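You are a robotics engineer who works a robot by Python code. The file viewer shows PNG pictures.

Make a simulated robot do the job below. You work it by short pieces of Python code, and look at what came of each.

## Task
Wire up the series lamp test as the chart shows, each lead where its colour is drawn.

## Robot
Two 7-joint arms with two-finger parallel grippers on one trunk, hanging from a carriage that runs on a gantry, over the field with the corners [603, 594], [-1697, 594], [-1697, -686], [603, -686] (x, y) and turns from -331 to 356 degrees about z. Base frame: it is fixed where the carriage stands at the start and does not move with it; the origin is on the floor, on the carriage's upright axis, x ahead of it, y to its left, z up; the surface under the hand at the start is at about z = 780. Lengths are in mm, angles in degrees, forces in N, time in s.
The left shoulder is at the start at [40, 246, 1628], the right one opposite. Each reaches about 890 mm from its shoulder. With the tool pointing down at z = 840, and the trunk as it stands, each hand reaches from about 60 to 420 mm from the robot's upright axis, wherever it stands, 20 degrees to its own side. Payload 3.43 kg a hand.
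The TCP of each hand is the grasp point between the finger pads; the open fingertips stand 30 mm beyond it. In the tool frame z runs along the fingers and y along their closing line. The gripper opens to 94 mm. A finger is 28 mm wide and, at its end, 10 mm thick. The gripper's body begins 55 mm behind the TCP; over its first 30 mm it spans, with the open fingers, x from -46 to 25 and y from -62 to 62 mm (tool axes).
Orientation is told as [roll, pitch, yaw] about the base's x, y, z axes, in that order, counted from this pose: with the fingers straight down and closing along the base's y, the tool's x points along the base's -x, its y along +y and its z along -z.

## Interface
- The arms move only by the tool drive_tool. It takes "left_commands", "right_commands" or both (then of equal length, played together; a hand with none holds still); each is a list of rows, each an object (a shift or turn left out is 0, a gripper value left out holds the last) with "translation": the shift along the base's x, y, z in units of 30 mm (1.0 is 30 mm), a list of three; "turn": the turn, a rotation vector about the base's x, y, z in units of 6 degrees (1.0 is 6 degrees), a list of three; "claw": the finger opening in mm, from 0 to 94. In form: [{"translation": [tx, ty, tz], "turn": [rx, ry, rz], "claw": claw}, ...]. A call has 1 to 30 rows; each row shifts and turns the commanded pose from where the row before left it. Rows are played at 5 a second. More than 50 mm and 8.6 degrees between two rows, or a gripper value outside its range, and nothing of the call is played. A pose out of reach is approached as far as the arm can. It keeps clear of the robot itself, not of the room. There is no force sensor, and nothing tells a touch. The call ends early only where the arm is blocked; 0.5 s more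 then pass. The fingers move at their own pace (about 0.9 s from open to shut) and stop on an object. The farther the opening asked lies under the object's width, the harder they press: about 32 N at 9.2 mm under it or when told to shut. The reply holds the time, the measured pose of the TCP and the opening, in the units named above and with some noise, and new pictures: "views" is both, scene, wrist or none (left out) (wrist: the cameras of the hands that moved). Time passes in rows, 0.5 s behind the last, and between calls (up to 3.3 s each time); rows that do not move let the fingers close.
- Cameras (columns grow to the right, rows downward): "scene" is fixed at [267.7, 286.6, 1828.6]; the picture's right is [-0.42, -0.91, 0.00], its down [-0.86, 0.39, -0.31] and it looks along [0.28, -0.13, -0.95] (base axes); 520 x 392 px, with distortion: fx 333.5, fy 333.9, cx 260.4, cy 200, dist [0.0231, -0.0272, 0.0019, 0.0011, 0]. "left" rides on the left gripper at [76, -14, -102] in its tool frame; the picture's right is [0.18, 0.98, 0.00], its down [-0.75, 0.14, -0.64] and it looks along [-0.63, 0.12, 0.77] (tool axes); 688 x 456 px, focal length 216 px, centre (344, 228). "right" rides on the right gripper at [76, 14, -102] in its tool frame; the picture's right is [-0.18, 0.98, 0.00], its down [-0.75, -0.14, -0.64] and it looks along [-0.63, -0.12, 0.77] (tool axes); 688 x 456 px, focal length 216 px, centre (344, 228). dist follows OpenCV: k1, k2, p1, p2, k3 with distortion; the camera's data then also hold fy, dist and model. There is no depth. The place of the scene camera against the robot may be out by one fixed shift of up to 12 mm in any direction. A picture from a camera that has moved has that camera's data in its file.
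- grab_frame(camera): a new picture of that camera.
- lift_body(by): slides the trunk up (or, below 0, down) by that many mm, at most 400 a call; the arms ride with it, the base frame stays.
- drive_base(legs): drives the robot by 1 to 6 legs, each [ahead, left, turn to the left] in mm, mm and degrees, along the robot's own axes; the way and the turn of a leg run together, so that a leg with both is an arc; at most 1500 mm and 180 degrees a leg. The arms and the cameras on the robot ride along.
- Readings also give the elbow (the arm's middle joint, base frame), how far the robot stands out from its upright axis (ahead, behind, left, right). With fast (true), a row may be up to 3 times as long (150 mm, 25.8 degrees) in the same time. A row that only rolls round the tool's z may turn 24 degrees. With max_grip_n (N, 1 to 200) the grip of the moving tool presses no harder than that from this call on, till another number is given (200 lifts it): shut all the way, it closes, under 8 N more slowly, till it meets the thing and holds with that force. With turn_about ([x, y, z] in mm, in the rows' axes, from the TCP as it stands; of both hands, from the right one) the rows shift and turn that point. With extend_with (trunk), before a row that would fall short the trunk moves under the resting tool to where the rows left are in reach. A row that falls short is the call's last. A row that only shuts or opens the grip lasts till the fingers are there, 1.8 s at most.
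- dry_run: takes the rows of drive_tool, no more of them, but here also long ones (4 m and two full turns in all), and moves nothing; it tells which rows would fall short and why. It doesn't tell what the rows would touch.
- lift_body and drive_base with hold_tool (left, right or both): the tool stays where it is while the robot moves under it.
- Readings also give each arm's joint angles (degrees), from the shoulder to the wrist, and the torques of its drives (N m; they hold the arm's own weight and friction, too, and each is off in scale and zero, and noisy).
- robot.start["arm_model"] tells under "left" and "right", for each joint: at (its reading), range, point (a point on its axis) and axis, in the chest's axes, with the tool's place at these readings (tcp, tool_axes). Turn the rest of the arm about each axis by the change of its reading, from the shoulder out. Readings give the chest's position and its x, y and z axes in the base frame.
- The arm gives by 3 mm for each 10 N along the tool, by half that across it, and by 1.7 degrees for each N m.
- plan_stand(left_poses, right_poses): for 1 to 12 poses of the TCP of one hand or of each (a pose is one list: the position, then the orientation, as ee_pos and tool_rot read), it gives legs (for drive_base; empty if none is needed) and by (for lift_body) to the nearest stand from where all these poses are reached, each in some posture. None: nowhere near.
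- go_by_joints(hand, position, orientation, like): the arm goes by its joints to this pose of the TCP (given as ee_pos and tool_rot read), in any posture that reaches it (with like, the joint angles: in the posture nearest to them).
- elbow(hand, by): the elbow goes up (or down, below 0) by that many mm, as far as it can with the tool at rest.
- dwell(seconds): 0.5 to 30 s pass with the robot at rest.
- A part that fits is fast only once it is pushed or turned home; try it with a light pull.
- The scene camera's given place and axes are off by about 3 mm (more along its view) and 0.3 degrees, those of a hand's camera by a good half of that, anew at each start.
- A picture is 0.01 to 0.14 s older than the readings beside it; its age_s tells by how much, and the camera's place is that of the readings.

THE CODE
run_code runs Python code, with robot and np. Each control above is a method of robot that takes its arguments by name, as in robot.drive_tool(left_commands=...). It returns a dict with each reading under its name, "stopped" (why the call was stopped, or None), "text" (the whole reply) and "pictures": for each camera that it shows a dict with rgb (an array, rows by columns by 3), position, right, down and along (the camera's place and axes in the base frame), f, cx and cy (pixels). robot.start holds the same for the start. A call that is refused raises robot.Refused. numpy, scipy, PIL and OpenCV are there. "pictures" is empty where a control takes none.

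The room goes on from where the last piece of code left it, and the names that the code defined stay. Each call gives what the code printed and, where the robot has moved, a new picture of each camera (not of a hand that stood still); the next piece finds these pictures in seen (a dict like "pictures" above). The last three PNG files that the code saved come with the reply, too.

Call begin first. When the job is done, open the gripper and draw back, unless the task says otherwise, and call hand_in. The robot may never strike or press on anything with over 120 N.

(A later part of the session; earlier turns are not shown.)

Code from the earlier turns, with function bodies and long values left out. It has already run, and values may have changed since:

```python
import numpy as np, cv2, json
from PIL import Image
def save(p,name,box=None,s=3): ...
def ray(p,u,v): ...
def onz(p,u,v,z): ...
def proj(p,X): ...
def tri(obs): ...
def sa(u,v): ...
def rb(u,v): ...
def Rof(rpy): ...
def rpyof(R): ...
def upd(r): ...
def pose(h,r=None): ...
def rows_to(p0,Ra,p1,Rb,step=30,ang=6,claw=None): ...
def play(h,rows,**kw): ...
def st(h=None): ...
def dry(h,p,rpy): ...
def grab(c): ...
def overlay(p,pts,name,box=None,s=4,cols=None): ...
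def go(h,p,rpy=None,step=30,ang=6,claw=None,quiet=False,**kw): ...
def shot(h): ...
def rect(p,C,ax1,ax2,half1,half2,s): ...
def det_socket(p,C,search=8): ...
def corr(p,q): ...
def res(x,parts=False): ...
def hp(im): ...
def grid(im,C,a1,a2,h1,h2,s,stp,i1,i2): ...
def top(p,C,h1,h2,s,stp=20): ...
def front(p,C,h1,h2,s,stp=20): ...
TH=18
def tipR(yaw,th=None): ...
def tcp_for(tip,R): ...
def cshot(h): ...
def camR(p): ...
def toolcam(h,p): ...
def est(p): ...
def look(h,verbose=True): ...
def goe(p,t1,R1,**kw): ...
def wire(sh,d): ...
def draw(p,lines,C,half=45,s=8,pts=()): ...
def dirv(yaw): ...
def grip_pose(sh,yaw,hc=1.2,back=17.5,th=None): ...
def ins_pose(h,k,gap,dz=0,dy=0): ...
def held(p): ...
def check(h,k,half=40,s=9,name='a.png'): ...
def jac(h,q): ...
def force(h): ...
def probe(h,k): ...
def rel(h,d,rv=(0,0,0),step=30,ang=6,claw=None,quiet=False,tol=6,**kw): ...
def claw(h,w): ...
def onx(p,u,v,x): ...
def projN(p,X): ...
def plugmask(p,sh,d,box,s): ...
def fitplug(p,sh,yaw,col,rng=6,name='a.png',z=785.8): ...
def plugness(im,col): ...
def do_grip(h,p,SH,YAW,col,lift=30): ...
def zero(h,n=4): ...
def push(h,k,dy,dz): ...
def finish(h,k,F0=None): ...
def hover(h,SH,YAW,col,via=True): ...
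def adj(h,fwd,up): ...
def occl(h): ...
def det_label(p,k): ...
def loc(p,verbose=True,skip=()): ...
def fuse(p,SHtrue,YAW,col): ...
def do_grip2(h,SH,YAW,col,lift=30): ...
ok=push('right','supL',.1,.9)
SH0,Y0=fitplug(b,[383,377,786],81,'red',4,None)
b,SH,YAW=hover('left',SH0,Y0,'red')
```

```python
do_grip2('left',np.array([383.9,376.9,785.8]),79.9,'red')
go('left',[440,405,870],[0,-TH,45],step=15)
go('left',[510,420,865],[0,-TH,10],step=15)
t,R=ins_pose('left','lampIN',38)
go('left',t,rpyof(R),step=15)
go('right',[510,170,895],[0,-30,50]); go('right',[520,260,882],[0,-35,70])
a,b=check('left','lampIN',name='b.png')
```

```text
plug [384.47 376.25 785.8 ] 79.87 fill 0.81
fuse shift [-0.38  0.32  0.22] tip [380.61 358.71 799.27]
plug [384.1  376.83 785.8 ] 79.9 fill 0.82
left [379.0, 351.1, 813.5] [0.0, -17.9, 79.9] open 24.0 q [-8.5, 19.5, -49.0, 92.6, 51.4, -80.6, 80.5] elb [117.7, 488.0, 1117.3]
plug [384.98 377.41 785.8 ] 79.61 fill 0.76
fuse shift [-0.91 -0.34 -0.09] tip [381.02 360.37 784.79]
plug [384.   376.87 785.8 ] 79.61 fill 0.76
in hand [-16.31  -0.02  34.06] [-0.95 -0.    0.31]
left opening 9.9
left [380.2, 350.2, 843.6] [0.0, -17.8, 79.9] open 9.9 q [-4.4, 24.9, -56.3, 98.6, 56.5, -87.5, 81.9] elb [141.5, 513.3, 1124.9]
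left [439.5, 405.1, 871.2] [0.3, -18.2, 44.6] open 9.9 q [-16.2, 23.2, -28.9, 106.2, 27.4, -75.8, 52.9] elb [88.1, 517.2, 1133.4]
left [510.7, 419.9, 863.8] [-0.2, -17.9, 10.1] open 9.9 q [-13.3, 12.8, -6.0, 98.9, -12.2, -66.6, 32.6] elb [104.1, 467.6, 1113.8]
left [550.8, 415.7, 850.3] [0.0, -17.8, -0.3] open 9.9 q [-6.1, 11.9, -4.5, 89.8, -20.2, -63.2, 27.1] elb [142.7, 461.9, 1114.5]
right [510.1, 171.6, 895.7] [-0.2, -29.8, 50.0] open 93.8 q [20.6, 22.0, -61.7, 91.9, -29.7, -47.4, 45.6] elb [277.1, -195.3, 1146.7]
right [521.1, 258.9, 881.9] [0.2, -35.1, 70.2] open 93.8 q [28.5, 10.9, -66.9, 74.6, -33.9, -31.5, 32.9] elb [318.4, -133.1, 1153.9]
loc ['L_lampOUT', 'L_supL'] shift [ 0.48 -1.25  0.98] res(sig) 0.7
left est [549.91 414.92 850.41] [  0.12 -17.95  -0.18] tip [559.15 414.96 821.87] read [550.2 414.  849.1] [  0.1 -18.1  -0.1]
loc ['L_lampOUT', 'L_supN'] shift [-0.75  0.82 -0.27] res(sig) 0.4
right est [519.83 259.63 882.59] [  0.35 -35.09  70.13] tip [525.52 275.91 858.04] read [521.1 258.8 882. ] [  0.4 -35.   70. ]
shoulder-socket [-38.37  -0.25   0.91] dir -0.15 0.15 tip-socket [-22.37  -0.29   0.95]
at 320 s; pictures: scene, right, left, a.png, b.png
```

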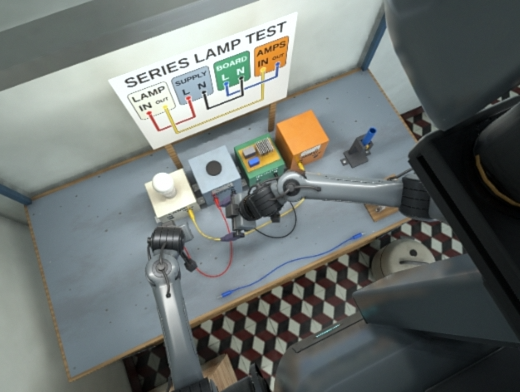

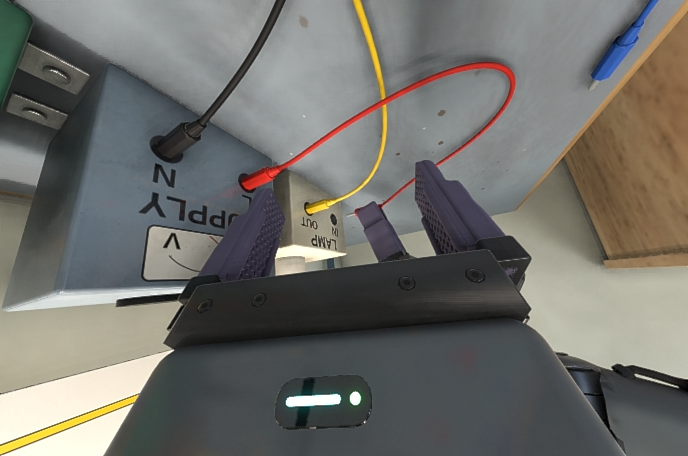

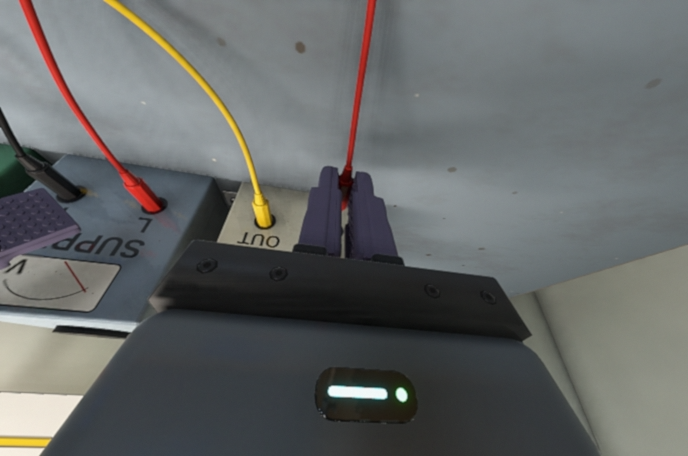

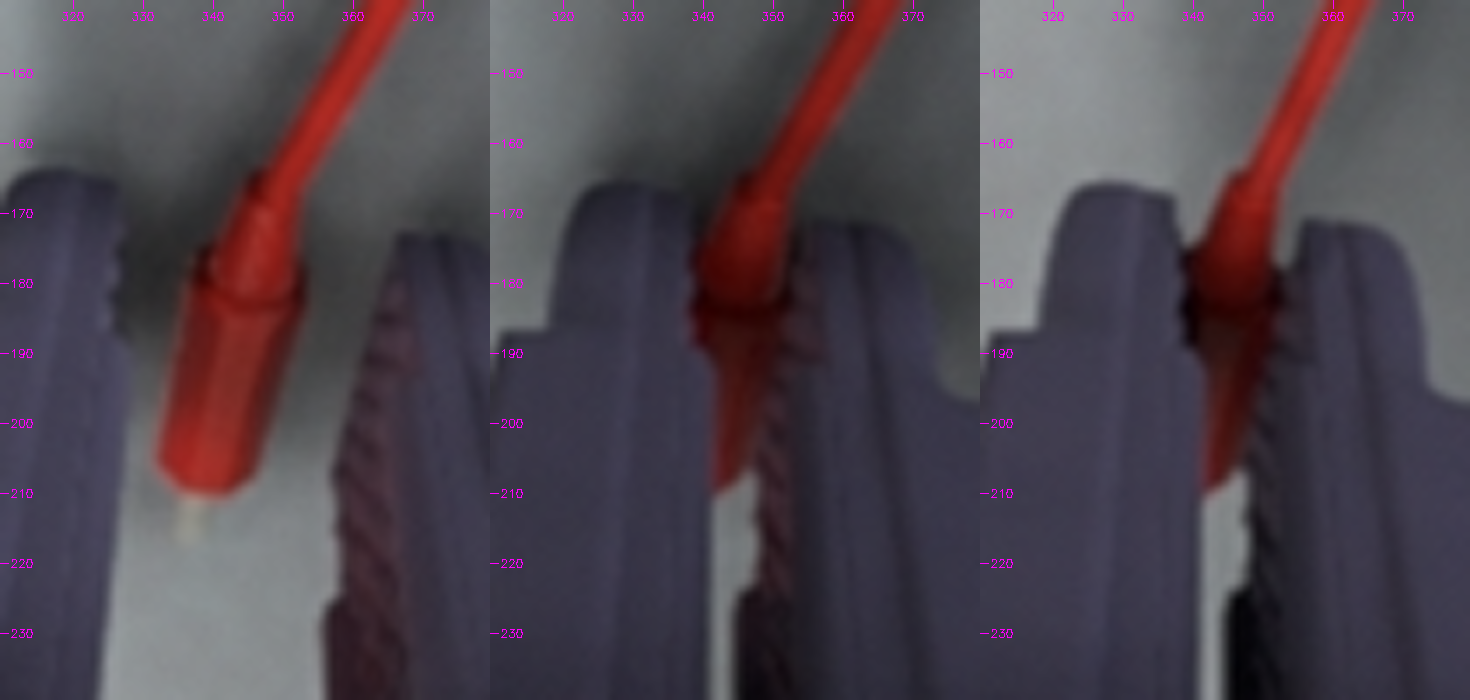

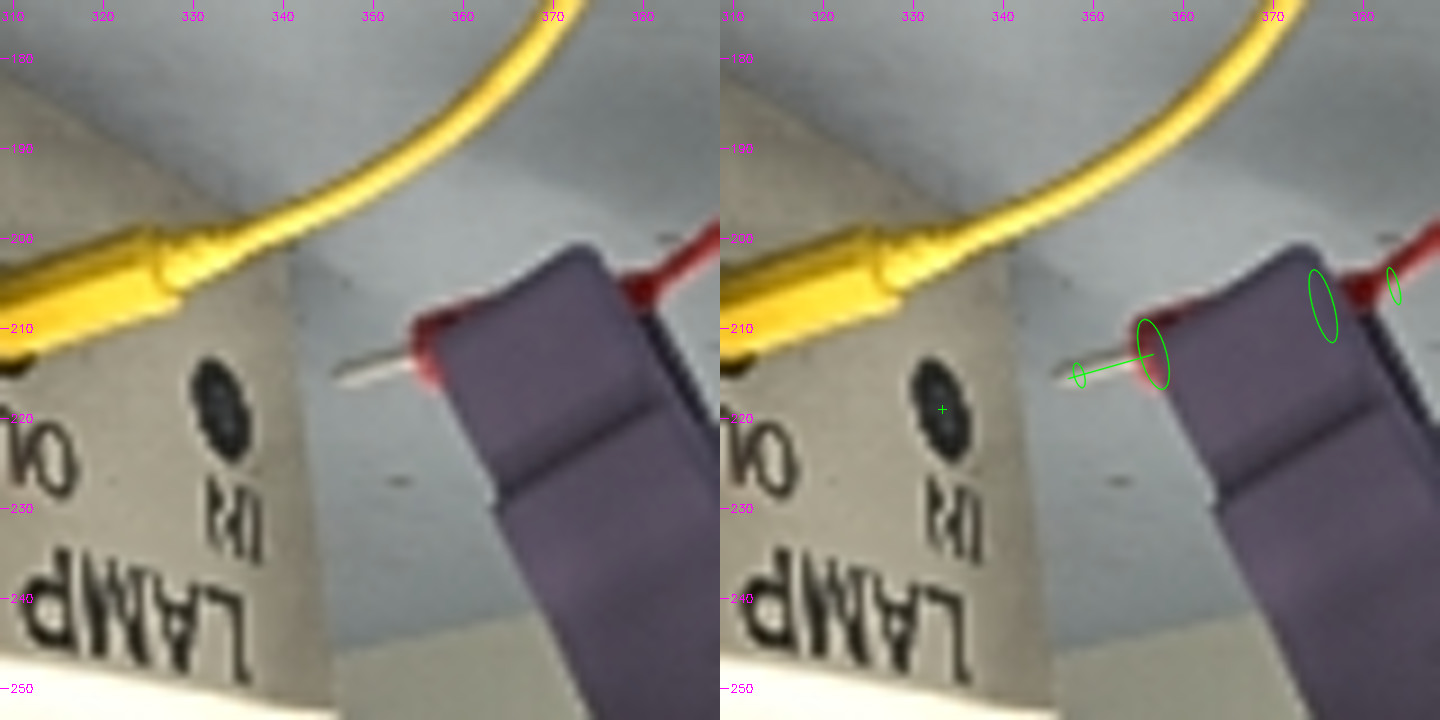

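```python
adj('left',1.1,-.8)
t,R=ins_pose('left','lampIN',20)
goe(a,t,R,step=8)
a,b=check('left','lampIN',half=24,s=15)
```

```text
left [568.4, 415.4, 850.2] [0.1, -18.1, -0.2] open 9.9 q [-3.1, 11.5, -4.7, 86.7, -20.2, -63.1, 26.7] elb [160.0, 460.9, 1109.7]
loc ['L_lampOUT', 'L_supL'] shift [-0.11  0.24  0.45] res(sig) 0.6
left est [567.47 415.35 849.92] [ -0.02 -17.98  -0.19] tip [576.73 415.31 821.38] read [567.  415.1 849.9] [  0.1 -18.1  -0.1]
loc ['L_lampOUT', 'L_supN'] shift [-0.78  0.88 -0.23] res(sig) 0.4
right est [519.83 259.58 882.53] [  0.35 -35.09  70.12] tip [525.52 275.86 857.98] read [521.1 258.8 882. ] [  0.4 -35.   70. ]
shoulder-socket [-19.69   0.08  -0.37] dir -0.2 0.19 tip-socket [-3.69  0.03 -0.31]
at 321 s; pictures: scene, left, a.png
```

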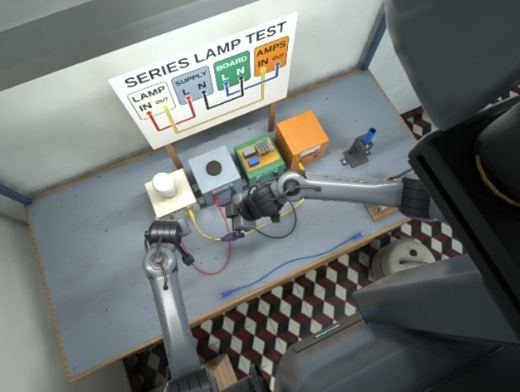

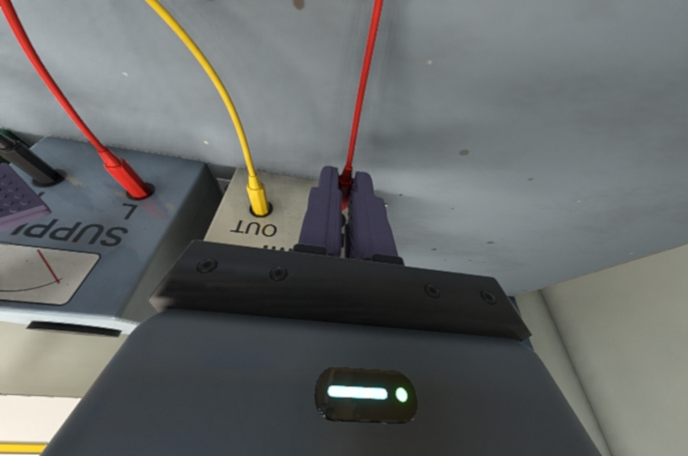

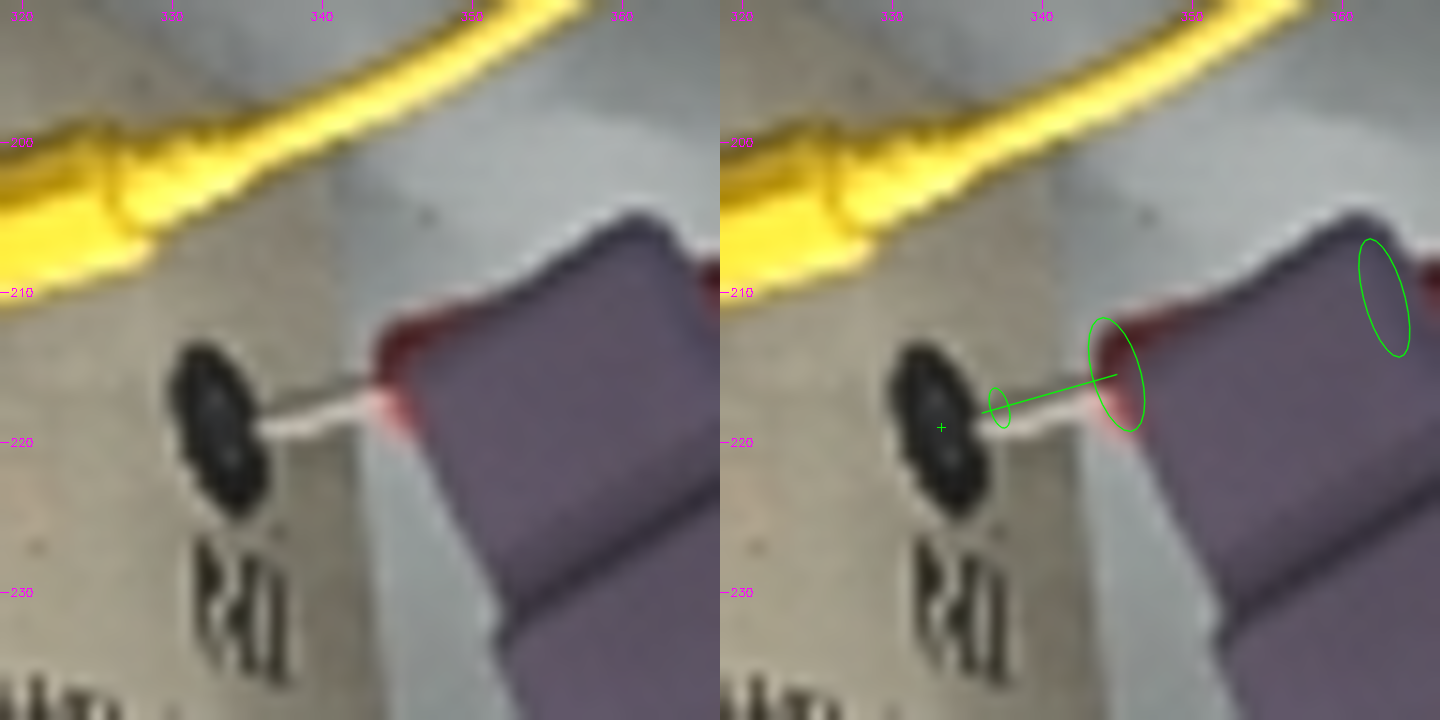

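```python
adj('left',-.5,.4)
ok=push('left','lampIN',0,.1); print(ok)
if ok: a,b=finish('left','lampIN')
else: a,b=check('left','lampIN',half=24,s=15)
```

```text
sh-sock [-19.44  -0.28   0.15] dir -0.14 0.14 F [ 0.   0.2 -0. ] open 9.9
  sh-sock [-17.19  -0.2    0.28] dir -0.12 0.2 F [ 0.2  0.1 -0.2] open 9.9
  sh-sock [-13.88  -0.08  -0.25] dir -0.09 0.06 F [ 0.2 -0.5  0.8] open 9.9
  sh-sock [-11.9    0.4    0.06] dir -0.08 -0.17 F [ 2.9 -0.2  1.2] open 9.9
  sh-sock [-9.39  0.45  0.01] dir -0.04 -0.19 F [ 2.7 -0.7  2.7] open 9.9
  sh-sock [-6.74  0.4  -0.18] dir -0.12 -0.17 F [ 3.9 -0.6  1.7] open 9.9
  sh-sock [-5.73  0.38 -0.21] dir 0.0 -0.26 F [ 7.2 -0.9 -2.1] open 9.9
  sh-sock [-2.55  0.51 -0.11] dir 0.02 -0.27 F [ 7.7 -0.7 -1.4] open 9.9
  sh-sock [-0.22  0.38 -0.26] dir -0.08 -0.49 F [ 8.6 -0.9 -0.3] open 9.9
  sh-sock [-0.38  0.43 -0.32] dir -0.07 -0.55 F [13.3 -0.3 -2.7] open 9.9
  sh-sock [-0.3   0.46 -0.81] dir -0.09 -1.07 F [19.1 -0.6 -5.7] open 9.9
True
  sh-sock [-0.3   0.45 -0.86] dir -0.09 -1.07 F [20.2 -0.6 -7.2] open 9.9
  sh-sock [-0.83  0.54  1.05] dir 0.19 0.16 F [-5.8 -1.3  6.1] open 9.9
pull test: moved -0.52 at -5.8
  sh-sock [-0.41  0.38  0.6 ] dir 0.0 -0.36 F [ 8.2 -0.2 -2.3] open 9.9
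  sh-sock [-0.36  0.5  -0.01] dir 0.02 -0.79 F [13.  -0.7 -3.4] open 9.9
  sh-sock [-0.58  0.54  0.06] dir 0.18 -0.1 F [-2.  -1.3  4.6] open 9.9
left opening 25.8
left [575.0, 417.3, 885.9] [0.0, -17.7, 0.1] open 25.8 q [-2.9, 9.1, -0.6, 92.0, -24.3, -69.4, 26.9] elb [166.0, 450.1, 1110.9]
loc ['L_lampOUT', 'L_supL'] shift [ 0.33 -0.88  0.95] res(sig) 0.2
left est [573.99 416.17 885.75] [ -0.06 -17.79   0.08] tip [583.16 416.15 857.19] read [574.9 417.3 885.7] [ -0.  -17.7   0.1]
loc ['L_lampOUT', 'L_supN'] shift [-0.77  0.83 -0.24] res(sig) 0.3
right est [519.64 259.92 882.83] [  0.35 -35.09  70.12] tip [525.33 276.2  858.28] read [520.8 259.9 883.1] [  0.3 -35.1  70.1]
at 341 s; pictures: scene, left, a.png
```

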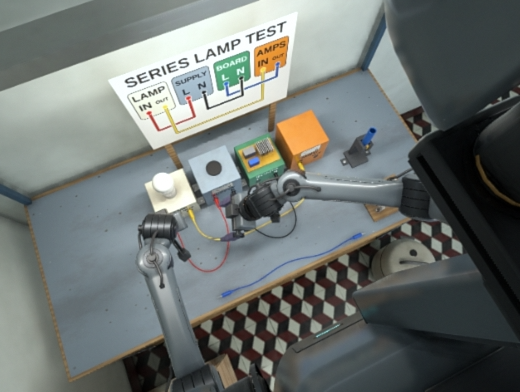

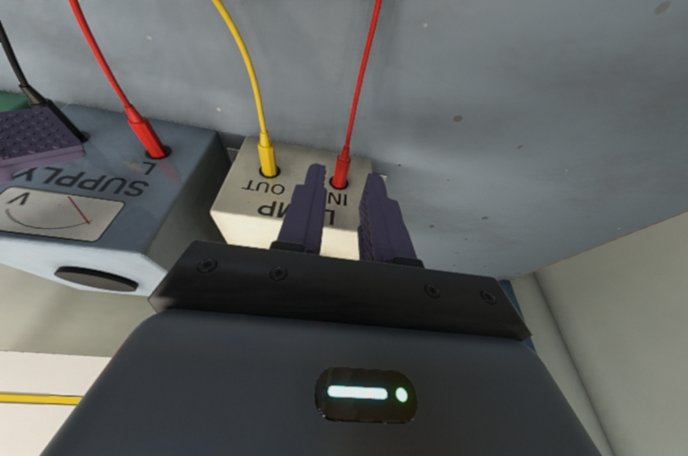

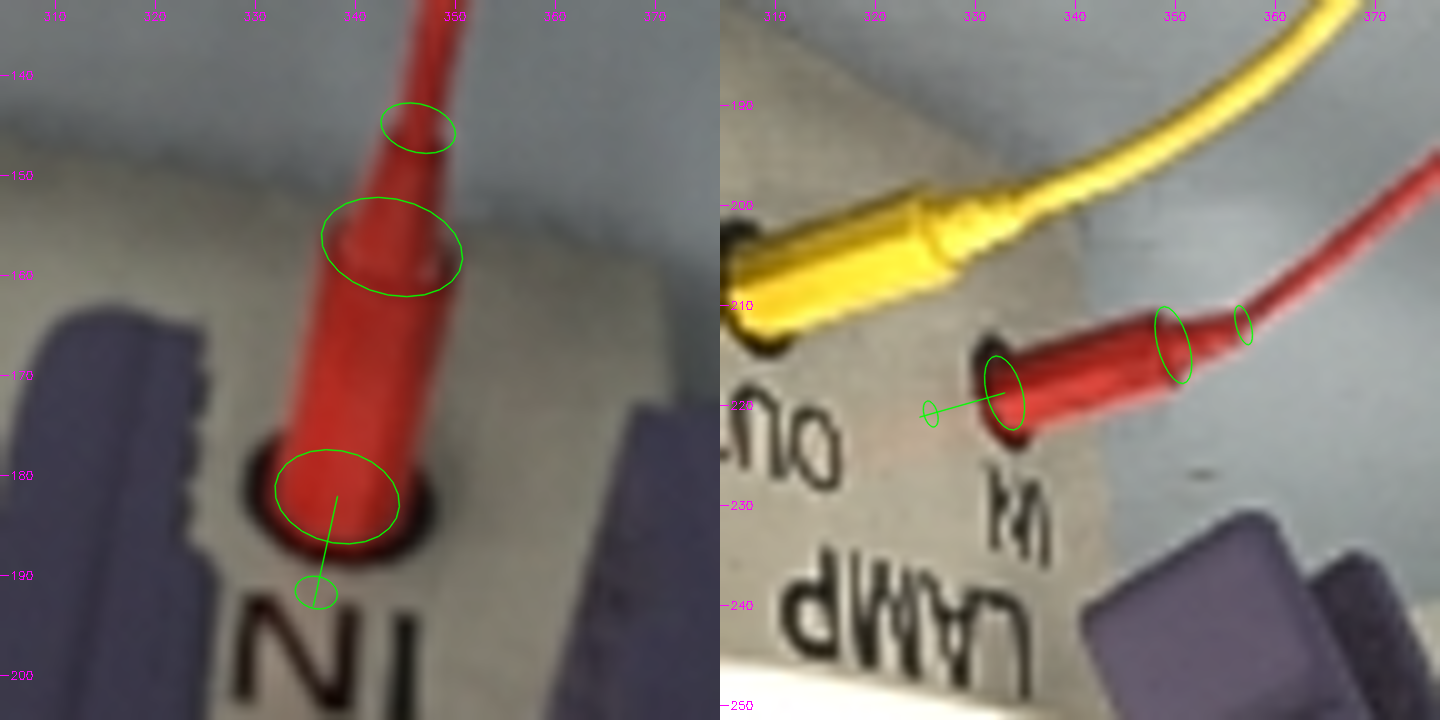

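```python
go('right',[500,100,910],[0,-30,55]); go('right',[500,-20,900],[0,-32,60])
rel('left',[-50,0,25],claw=24)
go('left',[400,390,900],[0,-12,35])
b=look('left'); Image.fromarray(top(b,[350,340,786],110,80,4,10)).save('a.png')
t,R=grip_pose([335,368,786],82); dry('left',t,rpyof(R))
```

```text
right [499.2, 100.6, 908.8] [-0.1, -30.0, 55.1] open 93.8 q [19.6, 33.6, -59.0, 100.4, -36.8, -40.8, 47.5] elb [262.4, -257.1, 1167.8]
right [500.0, -20.7, 901.4] [0.1, -32.0, 60.0] open 93.8 q [17.3, 49.3, -55.8, 100.8, -36.3, -22.3, 40.7] elb [237.9, -337.4, 1217.1]
left [524.4, 415.1, 912.9] [0.0, -17.7, 0.2] open 23.6 q [-11.6, 6.9, 3.4, 104.4, -27.8, -73.4, 27.5] elb [111.9, 442.1, 1107.7]
left [399.1, 390.7, 898.2] [-0.1, -12.2, 35.3] open 23.6 q [-25.9, 20.4, -18.0, 116.6, 6.0, -79.3, 55.2] elb [34.7, 508.1, 1142.1]
loc ['L_supL'] shift [0.51 0.93 0.65] res(sig) 0.5
left est [398.35 391.19 898.87] [ -0.06 -12.21  35.08] tip [403.55 394.82 869.55] read [399.1 391.  898.1] [  0.  -12.2  35. ]
every row is in reach
at 347 s; pictures: scene, right, left, a.png
```

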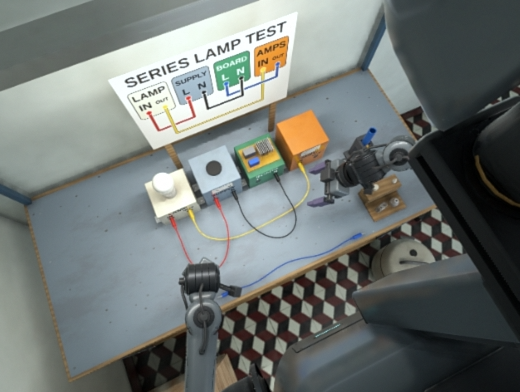

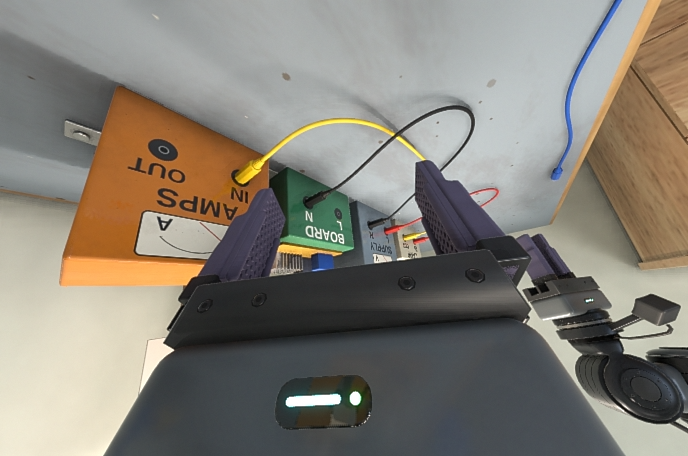

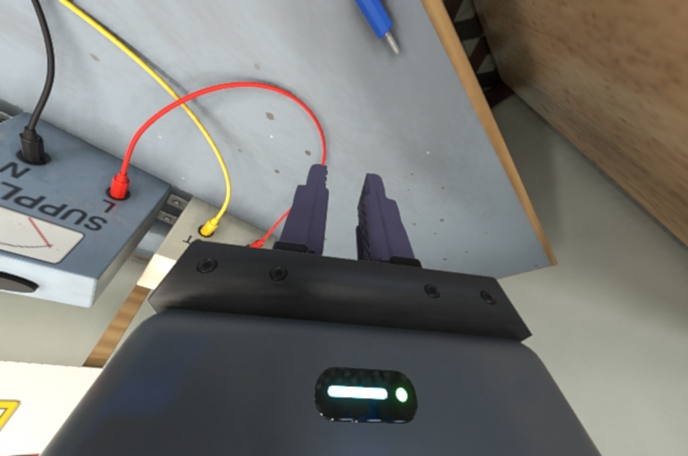

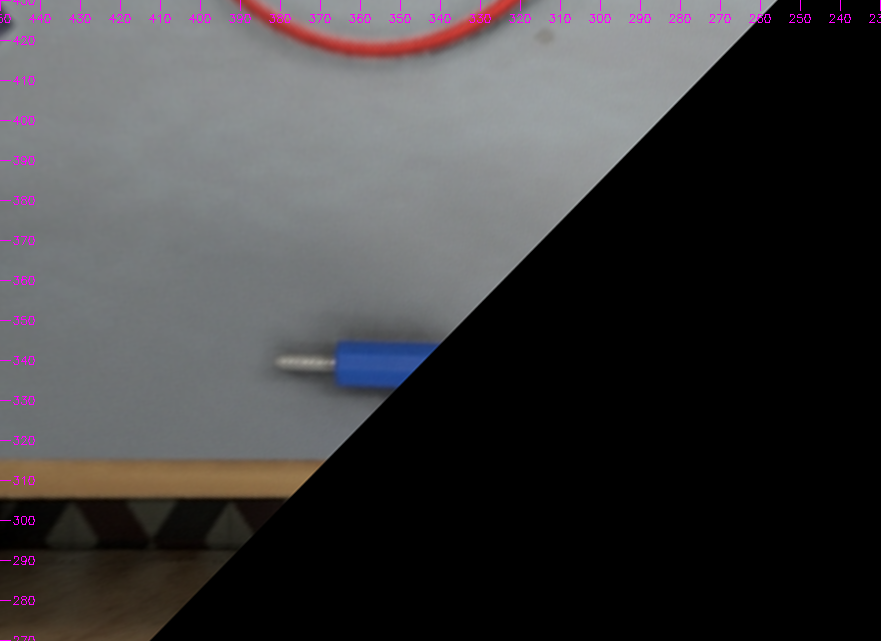

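```python
b,SH,YAW=hover('left',np.array([339.2,365,786]),89,'blue')
```

```text
left [340.6, 337.6, 849.9] [-0.2, -17.8, 89.3] open 23.6 q [-5.0, 29.5, -61.2, 103.9, 43.8, -91.6, 108.9] elb [134.8, 538.7, 1136.0]
loc: no sockets
left est [338.42 337.5  848.58] [ -0.13 -17.67  89.3 ] tip [338.61 346.6  820.  ] read [340.7 337.3 849.9] [ -0.1 -17.7  89.1]
plug [338.52 363.63 785.8 ] 88.43 fill 0.86
left [339.9, 337.9, 828.2] [0.1, -18.6, 88.0] open 23.6 q [-6.0, 27.0, -59.6, 99.2, 42.9, -88.5, 107.3] elb [131.4, 526.9, 1129.5]
loc: no sockets
left est [338.13 337.93 827.84] [  0.22 -18.42  88.14] tip [338.32 347.41 799.38] read [339.7 337.6 828.1] [  0.2 -18.4  88.1]
plug [339.11 365.02 785.8 ] 88.38 fill 0.81
at 352 s; pictures: scene, left, a.png, b.png
```

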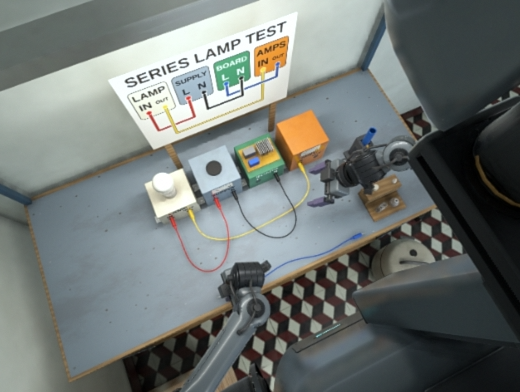

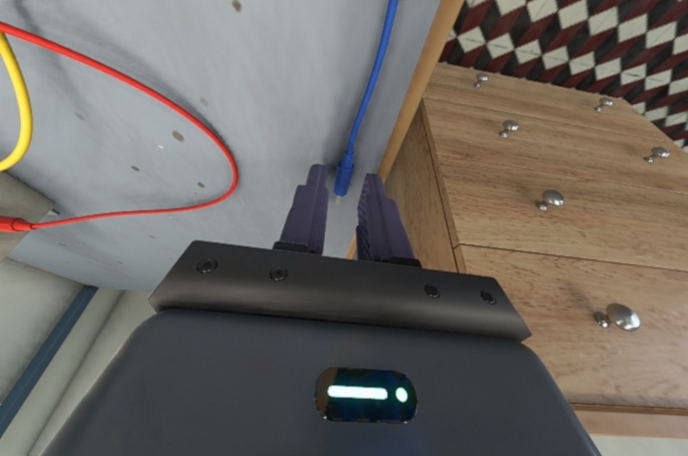

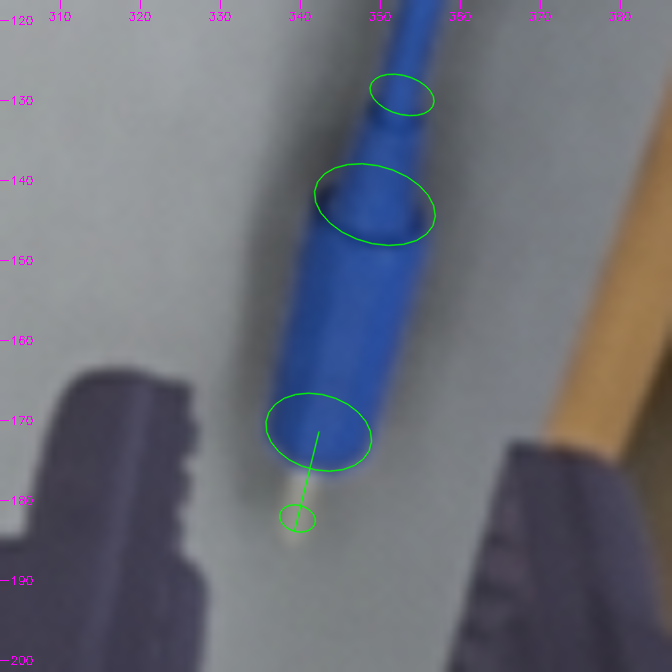

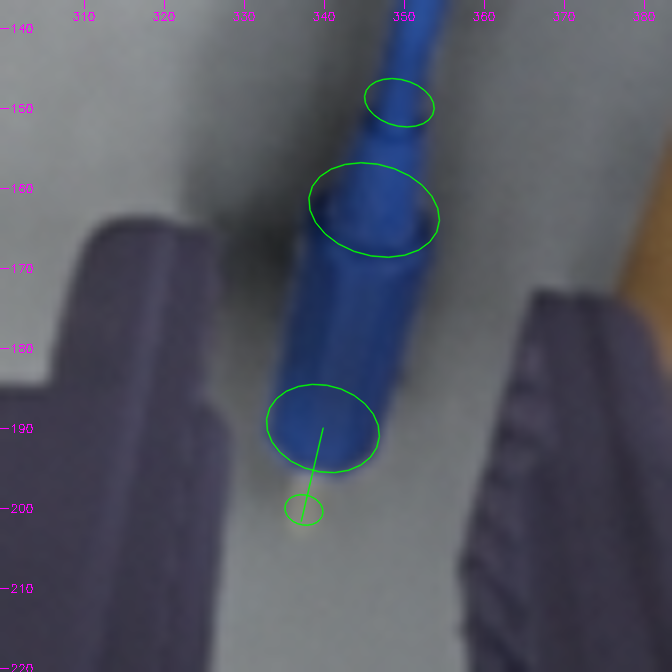

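```python
do_grip2('left',np.array([339.2,364.8,785.8]),88.5,'blue')
go('left',[410,318,890],[0,-TH,75],step=15)
go('left',[485,270,905],[0,-TH,60],step=15)
s1=grab('scene')
go('left',[535,200,905],[0,-TH,40],step=15)
s=grab('scene'); save(np.hstack([s1['rgb'][170:330,180:400],s['rgb'][170:330,180:400]]),'b.png',None,3.5)
```

```text
plug [339.16 364.85 785.8 ] 88.34 fill 0.82
fuse shift [ 0.26 -0.16  0.13] tip [338.59 347.11 799.47]
plug [339.39 364.82 785.8 ] 88.4 fill 0.82
left [340.4, 336.9, 813.9] [-0.2, -17.8, 88.2] open 23.6 q [-8.3, 24.9, -56.2, 96.8, 41.7, -85.0, 105.7] elb [120.8, 515.8, 1128.0]
plug [339.26 364.2  785.8 ] 88.27 fill 0.74
fuse shift [0.31 0.14 0.23] tip [338.81 346.48 786.06]
plug [339.58 364.67 785.8 ] 88.14 fill 0.74
in hand [-17.29  -0.21  35.7 ] [-0.95 -0.    0.3 ]
left opening 10.0
left [340.0, 337.6, 843.6] [-0.2, -17.8, 88.5] open 10.0 q [-5.4, 29.0, -60.9, 102.9, 44.2, -90.6, 107.7] elb [131.4, 535.4, 1135.2]
left [409.4, 317.3, 891.7] [-0.1, -18.0, 75.2] open 10.0 q [2.3, 28.1, -58.9, 105.9, 33.5, -96.5, 101.3] elb [175.9, 531.0, 1134.3]
left [484.6, 270.2, 904.2] [0.4, -17.9, 59.8] open 10.0 q [9.4, 19.2, -55.7, 97.5, 25.1, -95.3, 89.3] elb [220.7, 484.5, 1124.2]
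left [535.2, 199.6, 904.4] [-0.2, -18.1, 40.1] open 10.0 q [14.8, 10.1, -55.3, 87.5, 15.9, -88.8, 78.1] elb [252.4, 428.9, 1116.8]
at 361 s; pictures: scene, left, a.png, b.png
```

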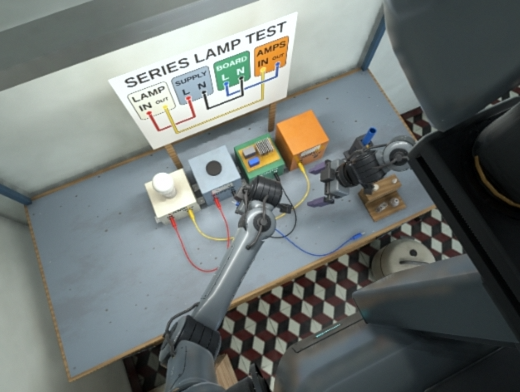

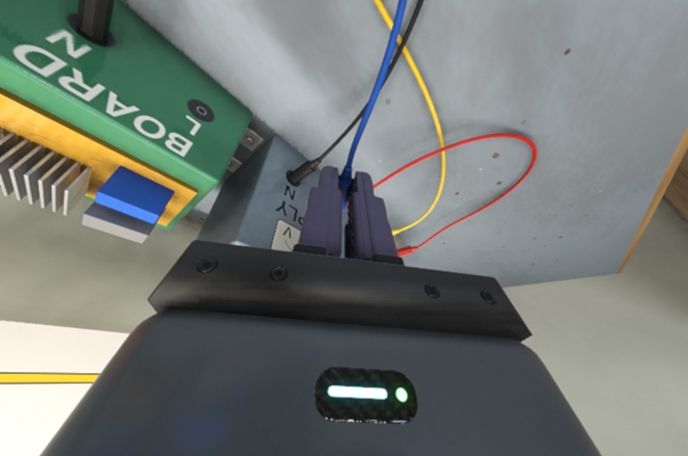

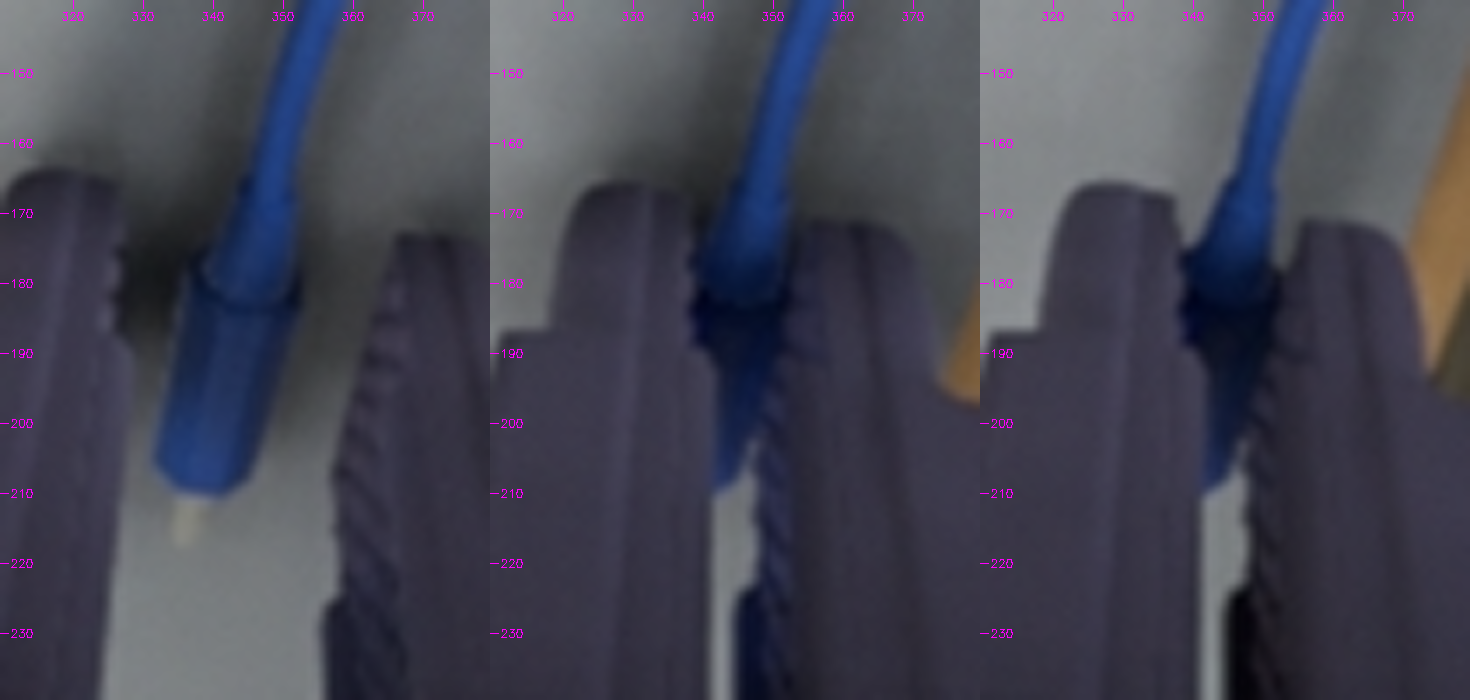

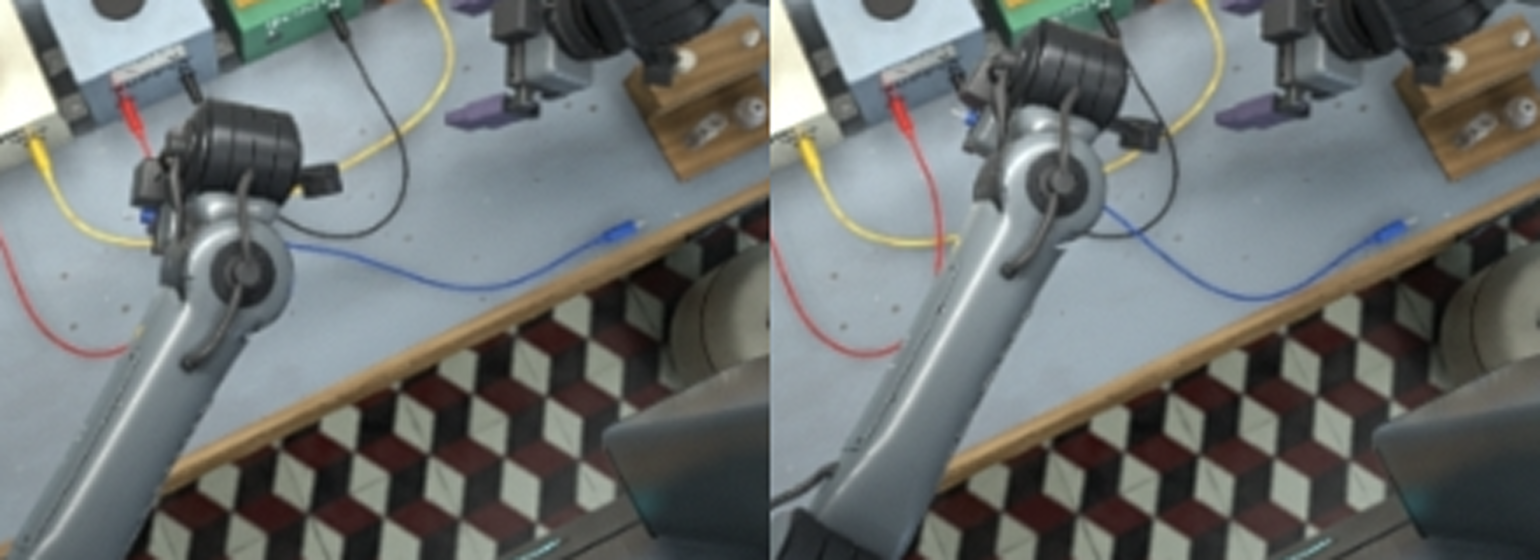

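```python
go('left',[550,195,905],[0,-TH,-10],step=15,ang=4)
s1=grab('scene')
go('left',[555,125,890],[0,-TH,-10],step=12)
s=grab('scene'); save(np.hstack([s1['rgb'][170:330,180:400],s['rgb'][170:330,180:400]]),'b.png',None,3.5)
```

```text
left [549.4, 194.5, 903.9] [0.2, -18.3, -10.1] open 10.0 q [7.6, 10.5, -39.0, 91.6, -14.4, -74.6, 44.6] elb [219.4, 435.9, 1113.5]
left [554.7, 124.6, 891.4] [-0.3, -18.0, -10.3] open 10.0 q [14.1, 4.3, -48.0, 81.1, -8.5, -72.8, 46.6] elb [252.0, 397.3, 1121.1]
at 366 s; pictures: scene, left, b.png
```

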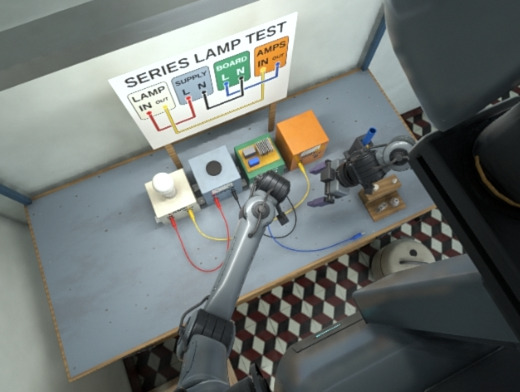

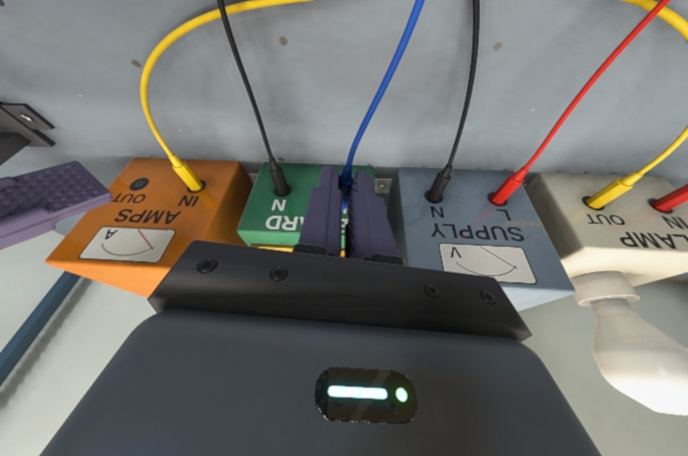

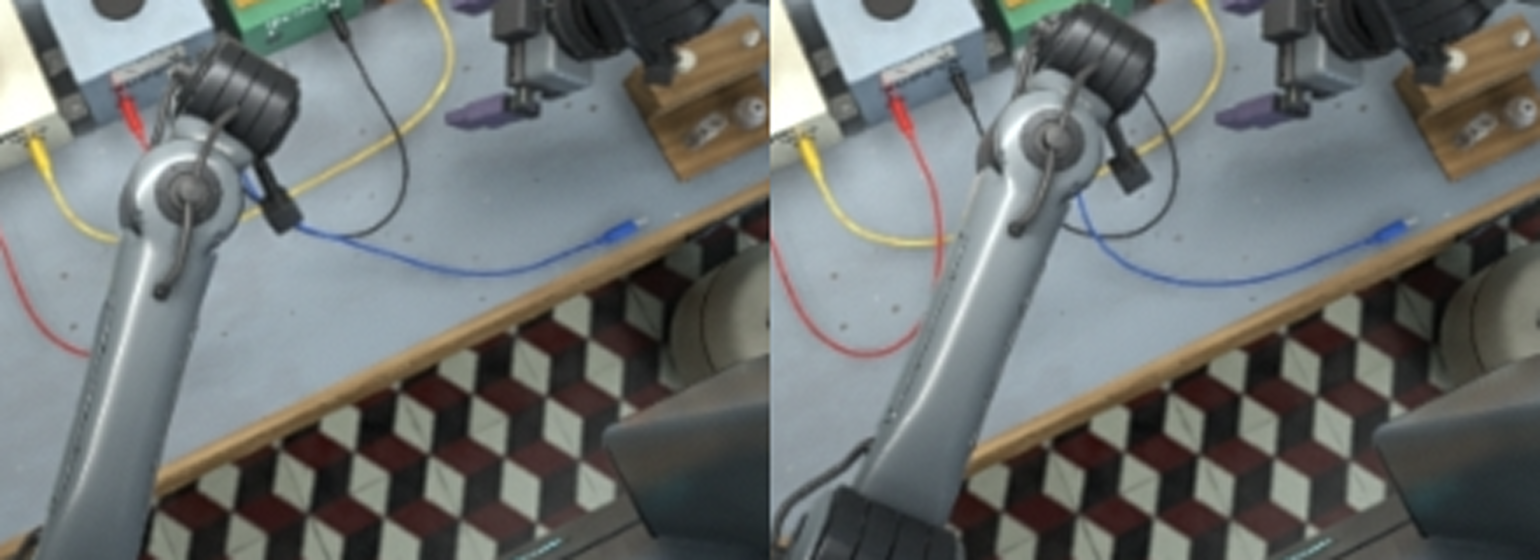

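```python
t,R=ins_pose('left','brdL',34)
go('left',t,rpyof(R),step=12)
go('right',[520,-27,880],[0,-35,70])
a,b=check('left','brdL',name='b.png')
```

```text
left [554.3, 121.2, 851.2] [-0.1, -17.5, 0.3] open 10.0 q [16.7, 2.2, -53.4, 71.3, -1.8, -69.0, 55.3] elb [262.2, 384.0, 1127.1]
right [519.4, -28.9, 878.6] [0.0, -35.1, 70.2] open 93.8 q [21.8, 46.4, -57.5, 89.5, -39.7, -10.1, 29.3] elb [254.3, -323.4, 1213.8]
loc ['L_lampIN', 'L_lampOUT', 'L_supL', 'L_supN', 'L_brdN', 'L_ampIN'] shift [-0.12  0.82 -0.63] res(sig) 0.9
left est [553.67 121.38 850.23] [ -0.01 -17.6    0.17] tip [562.74 121.4  821.63] read [554.5 121.2 851.4] [ -0.1 -17.5   0.3]
loc ['ampOUT', 'L_ampOUT'] shift [-0.65  1.12 -0.11] res(sig) 0.7
right est [520.1  -26.78 878.17] [ -0.07 -35.01  70.09] tip [525.99 -10.61 853.6 ] read [519.2 -29.2 878.4] [  0.  -34.9  70. ]
shoulder-socket [-33.4    1.56  -0.51] dir 0.16 -0.14 tip-socket [-17.4    1.61  -0.54]
at 369 s; pictures: scene, right, left, b.png
```

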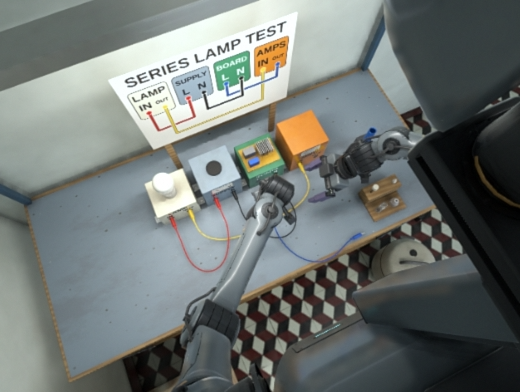

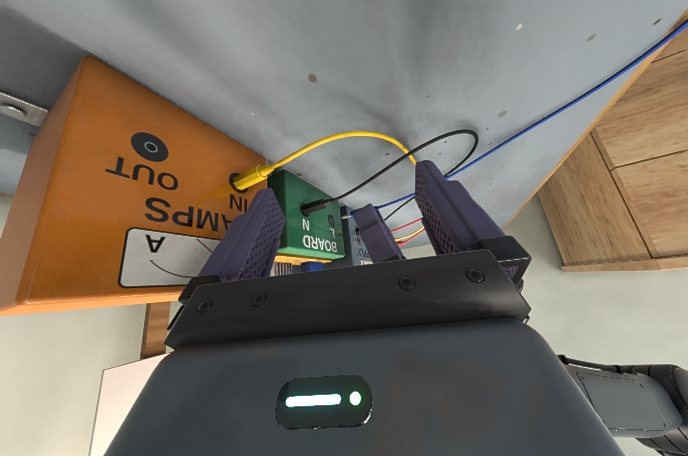

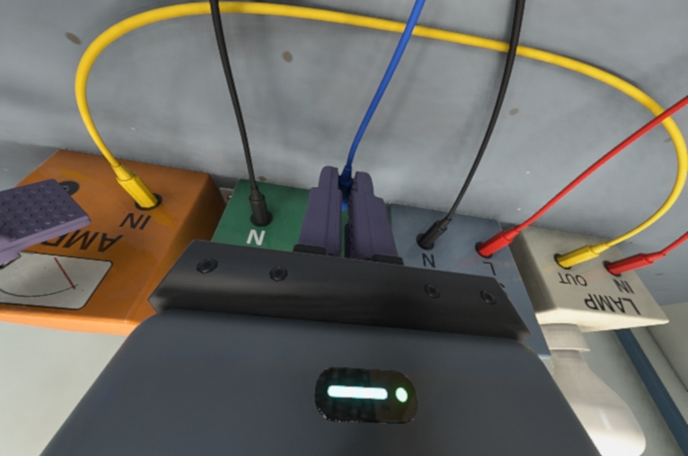

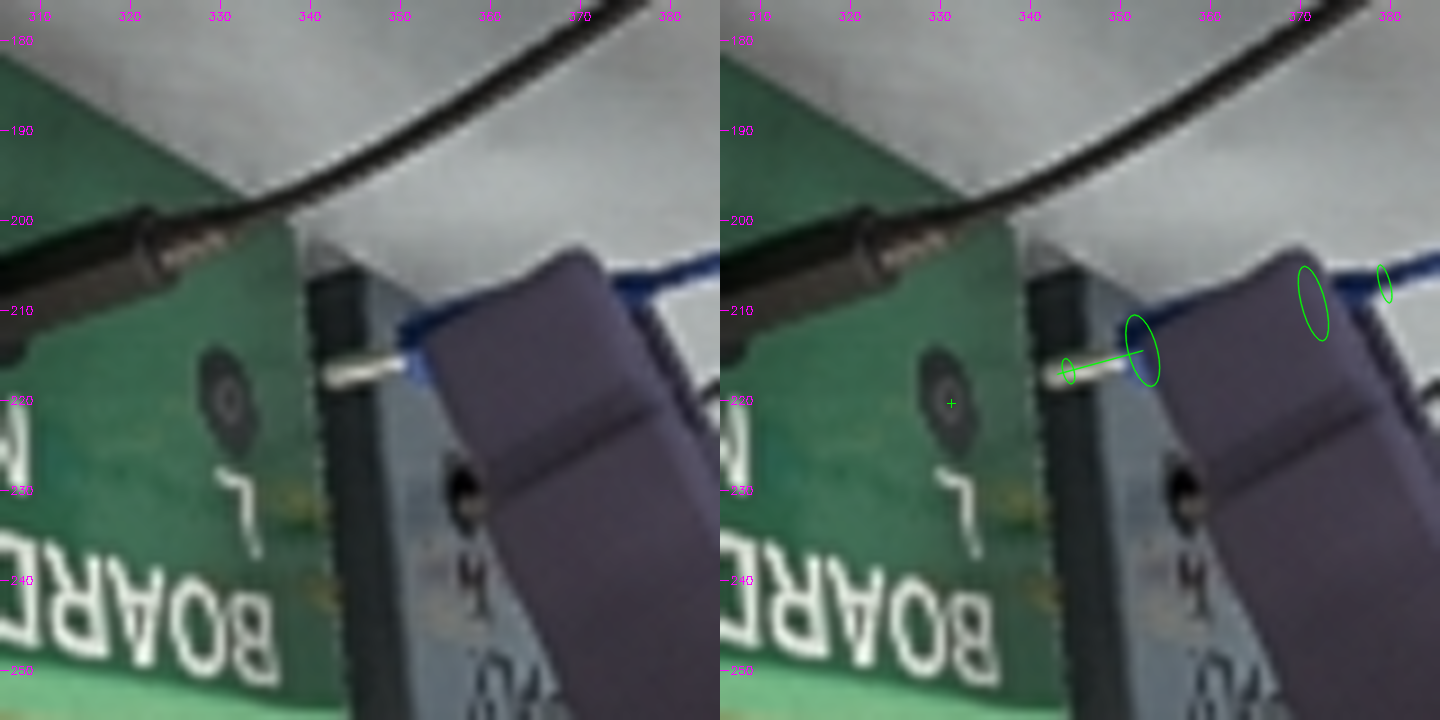

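```python
adj('left',.3,.3)
t,R=ins_pose('left','brdL',20)
goe(a,t,R,step=8)
a,b=check('left','brdL',half=24,s=15)
```

```text
left [566.5, 118.7, 851.5] [-0.1, -17.6, 0.3] open 10.0 q [18.0, 0.8, -52.2, 68.6, -2.4, -68.2, 54.7] elb [269.7, 377.7, 1127.5]
loc ['L_lampIN', 'L_lampOUT', 'L_supL', 'L_supN', 'L_brdN', 'L_ampIN'] shift [-0.03 -0.54 -0.35] res(sig) 0.7
left est [566.63 119.58 850.62] [ -0.04 -17.49   0.16] tip [575.65 119.59 822.01] read [566.7 119.  851.6] [ -0.2 -17.7   0.3]
loc ['ampOUT', 'L_ampOUT'] shift [-0.68  1.13 -0.12] res(sig) 0.7
right est [520.08 -26.79 878.16] [ -0.07 -35.01  70.08] tip [525.98 -10.62 853.59] read [519.1 -29.2 878.4] [  0.  -34.9  70. ]
shoulder-socket [-20.2   -0.24   0.13] dir 0.15 -0.24 tip-socket [-4.2  -0.2   0.06]
at 370 s; pictures: scene, left, a.png
```

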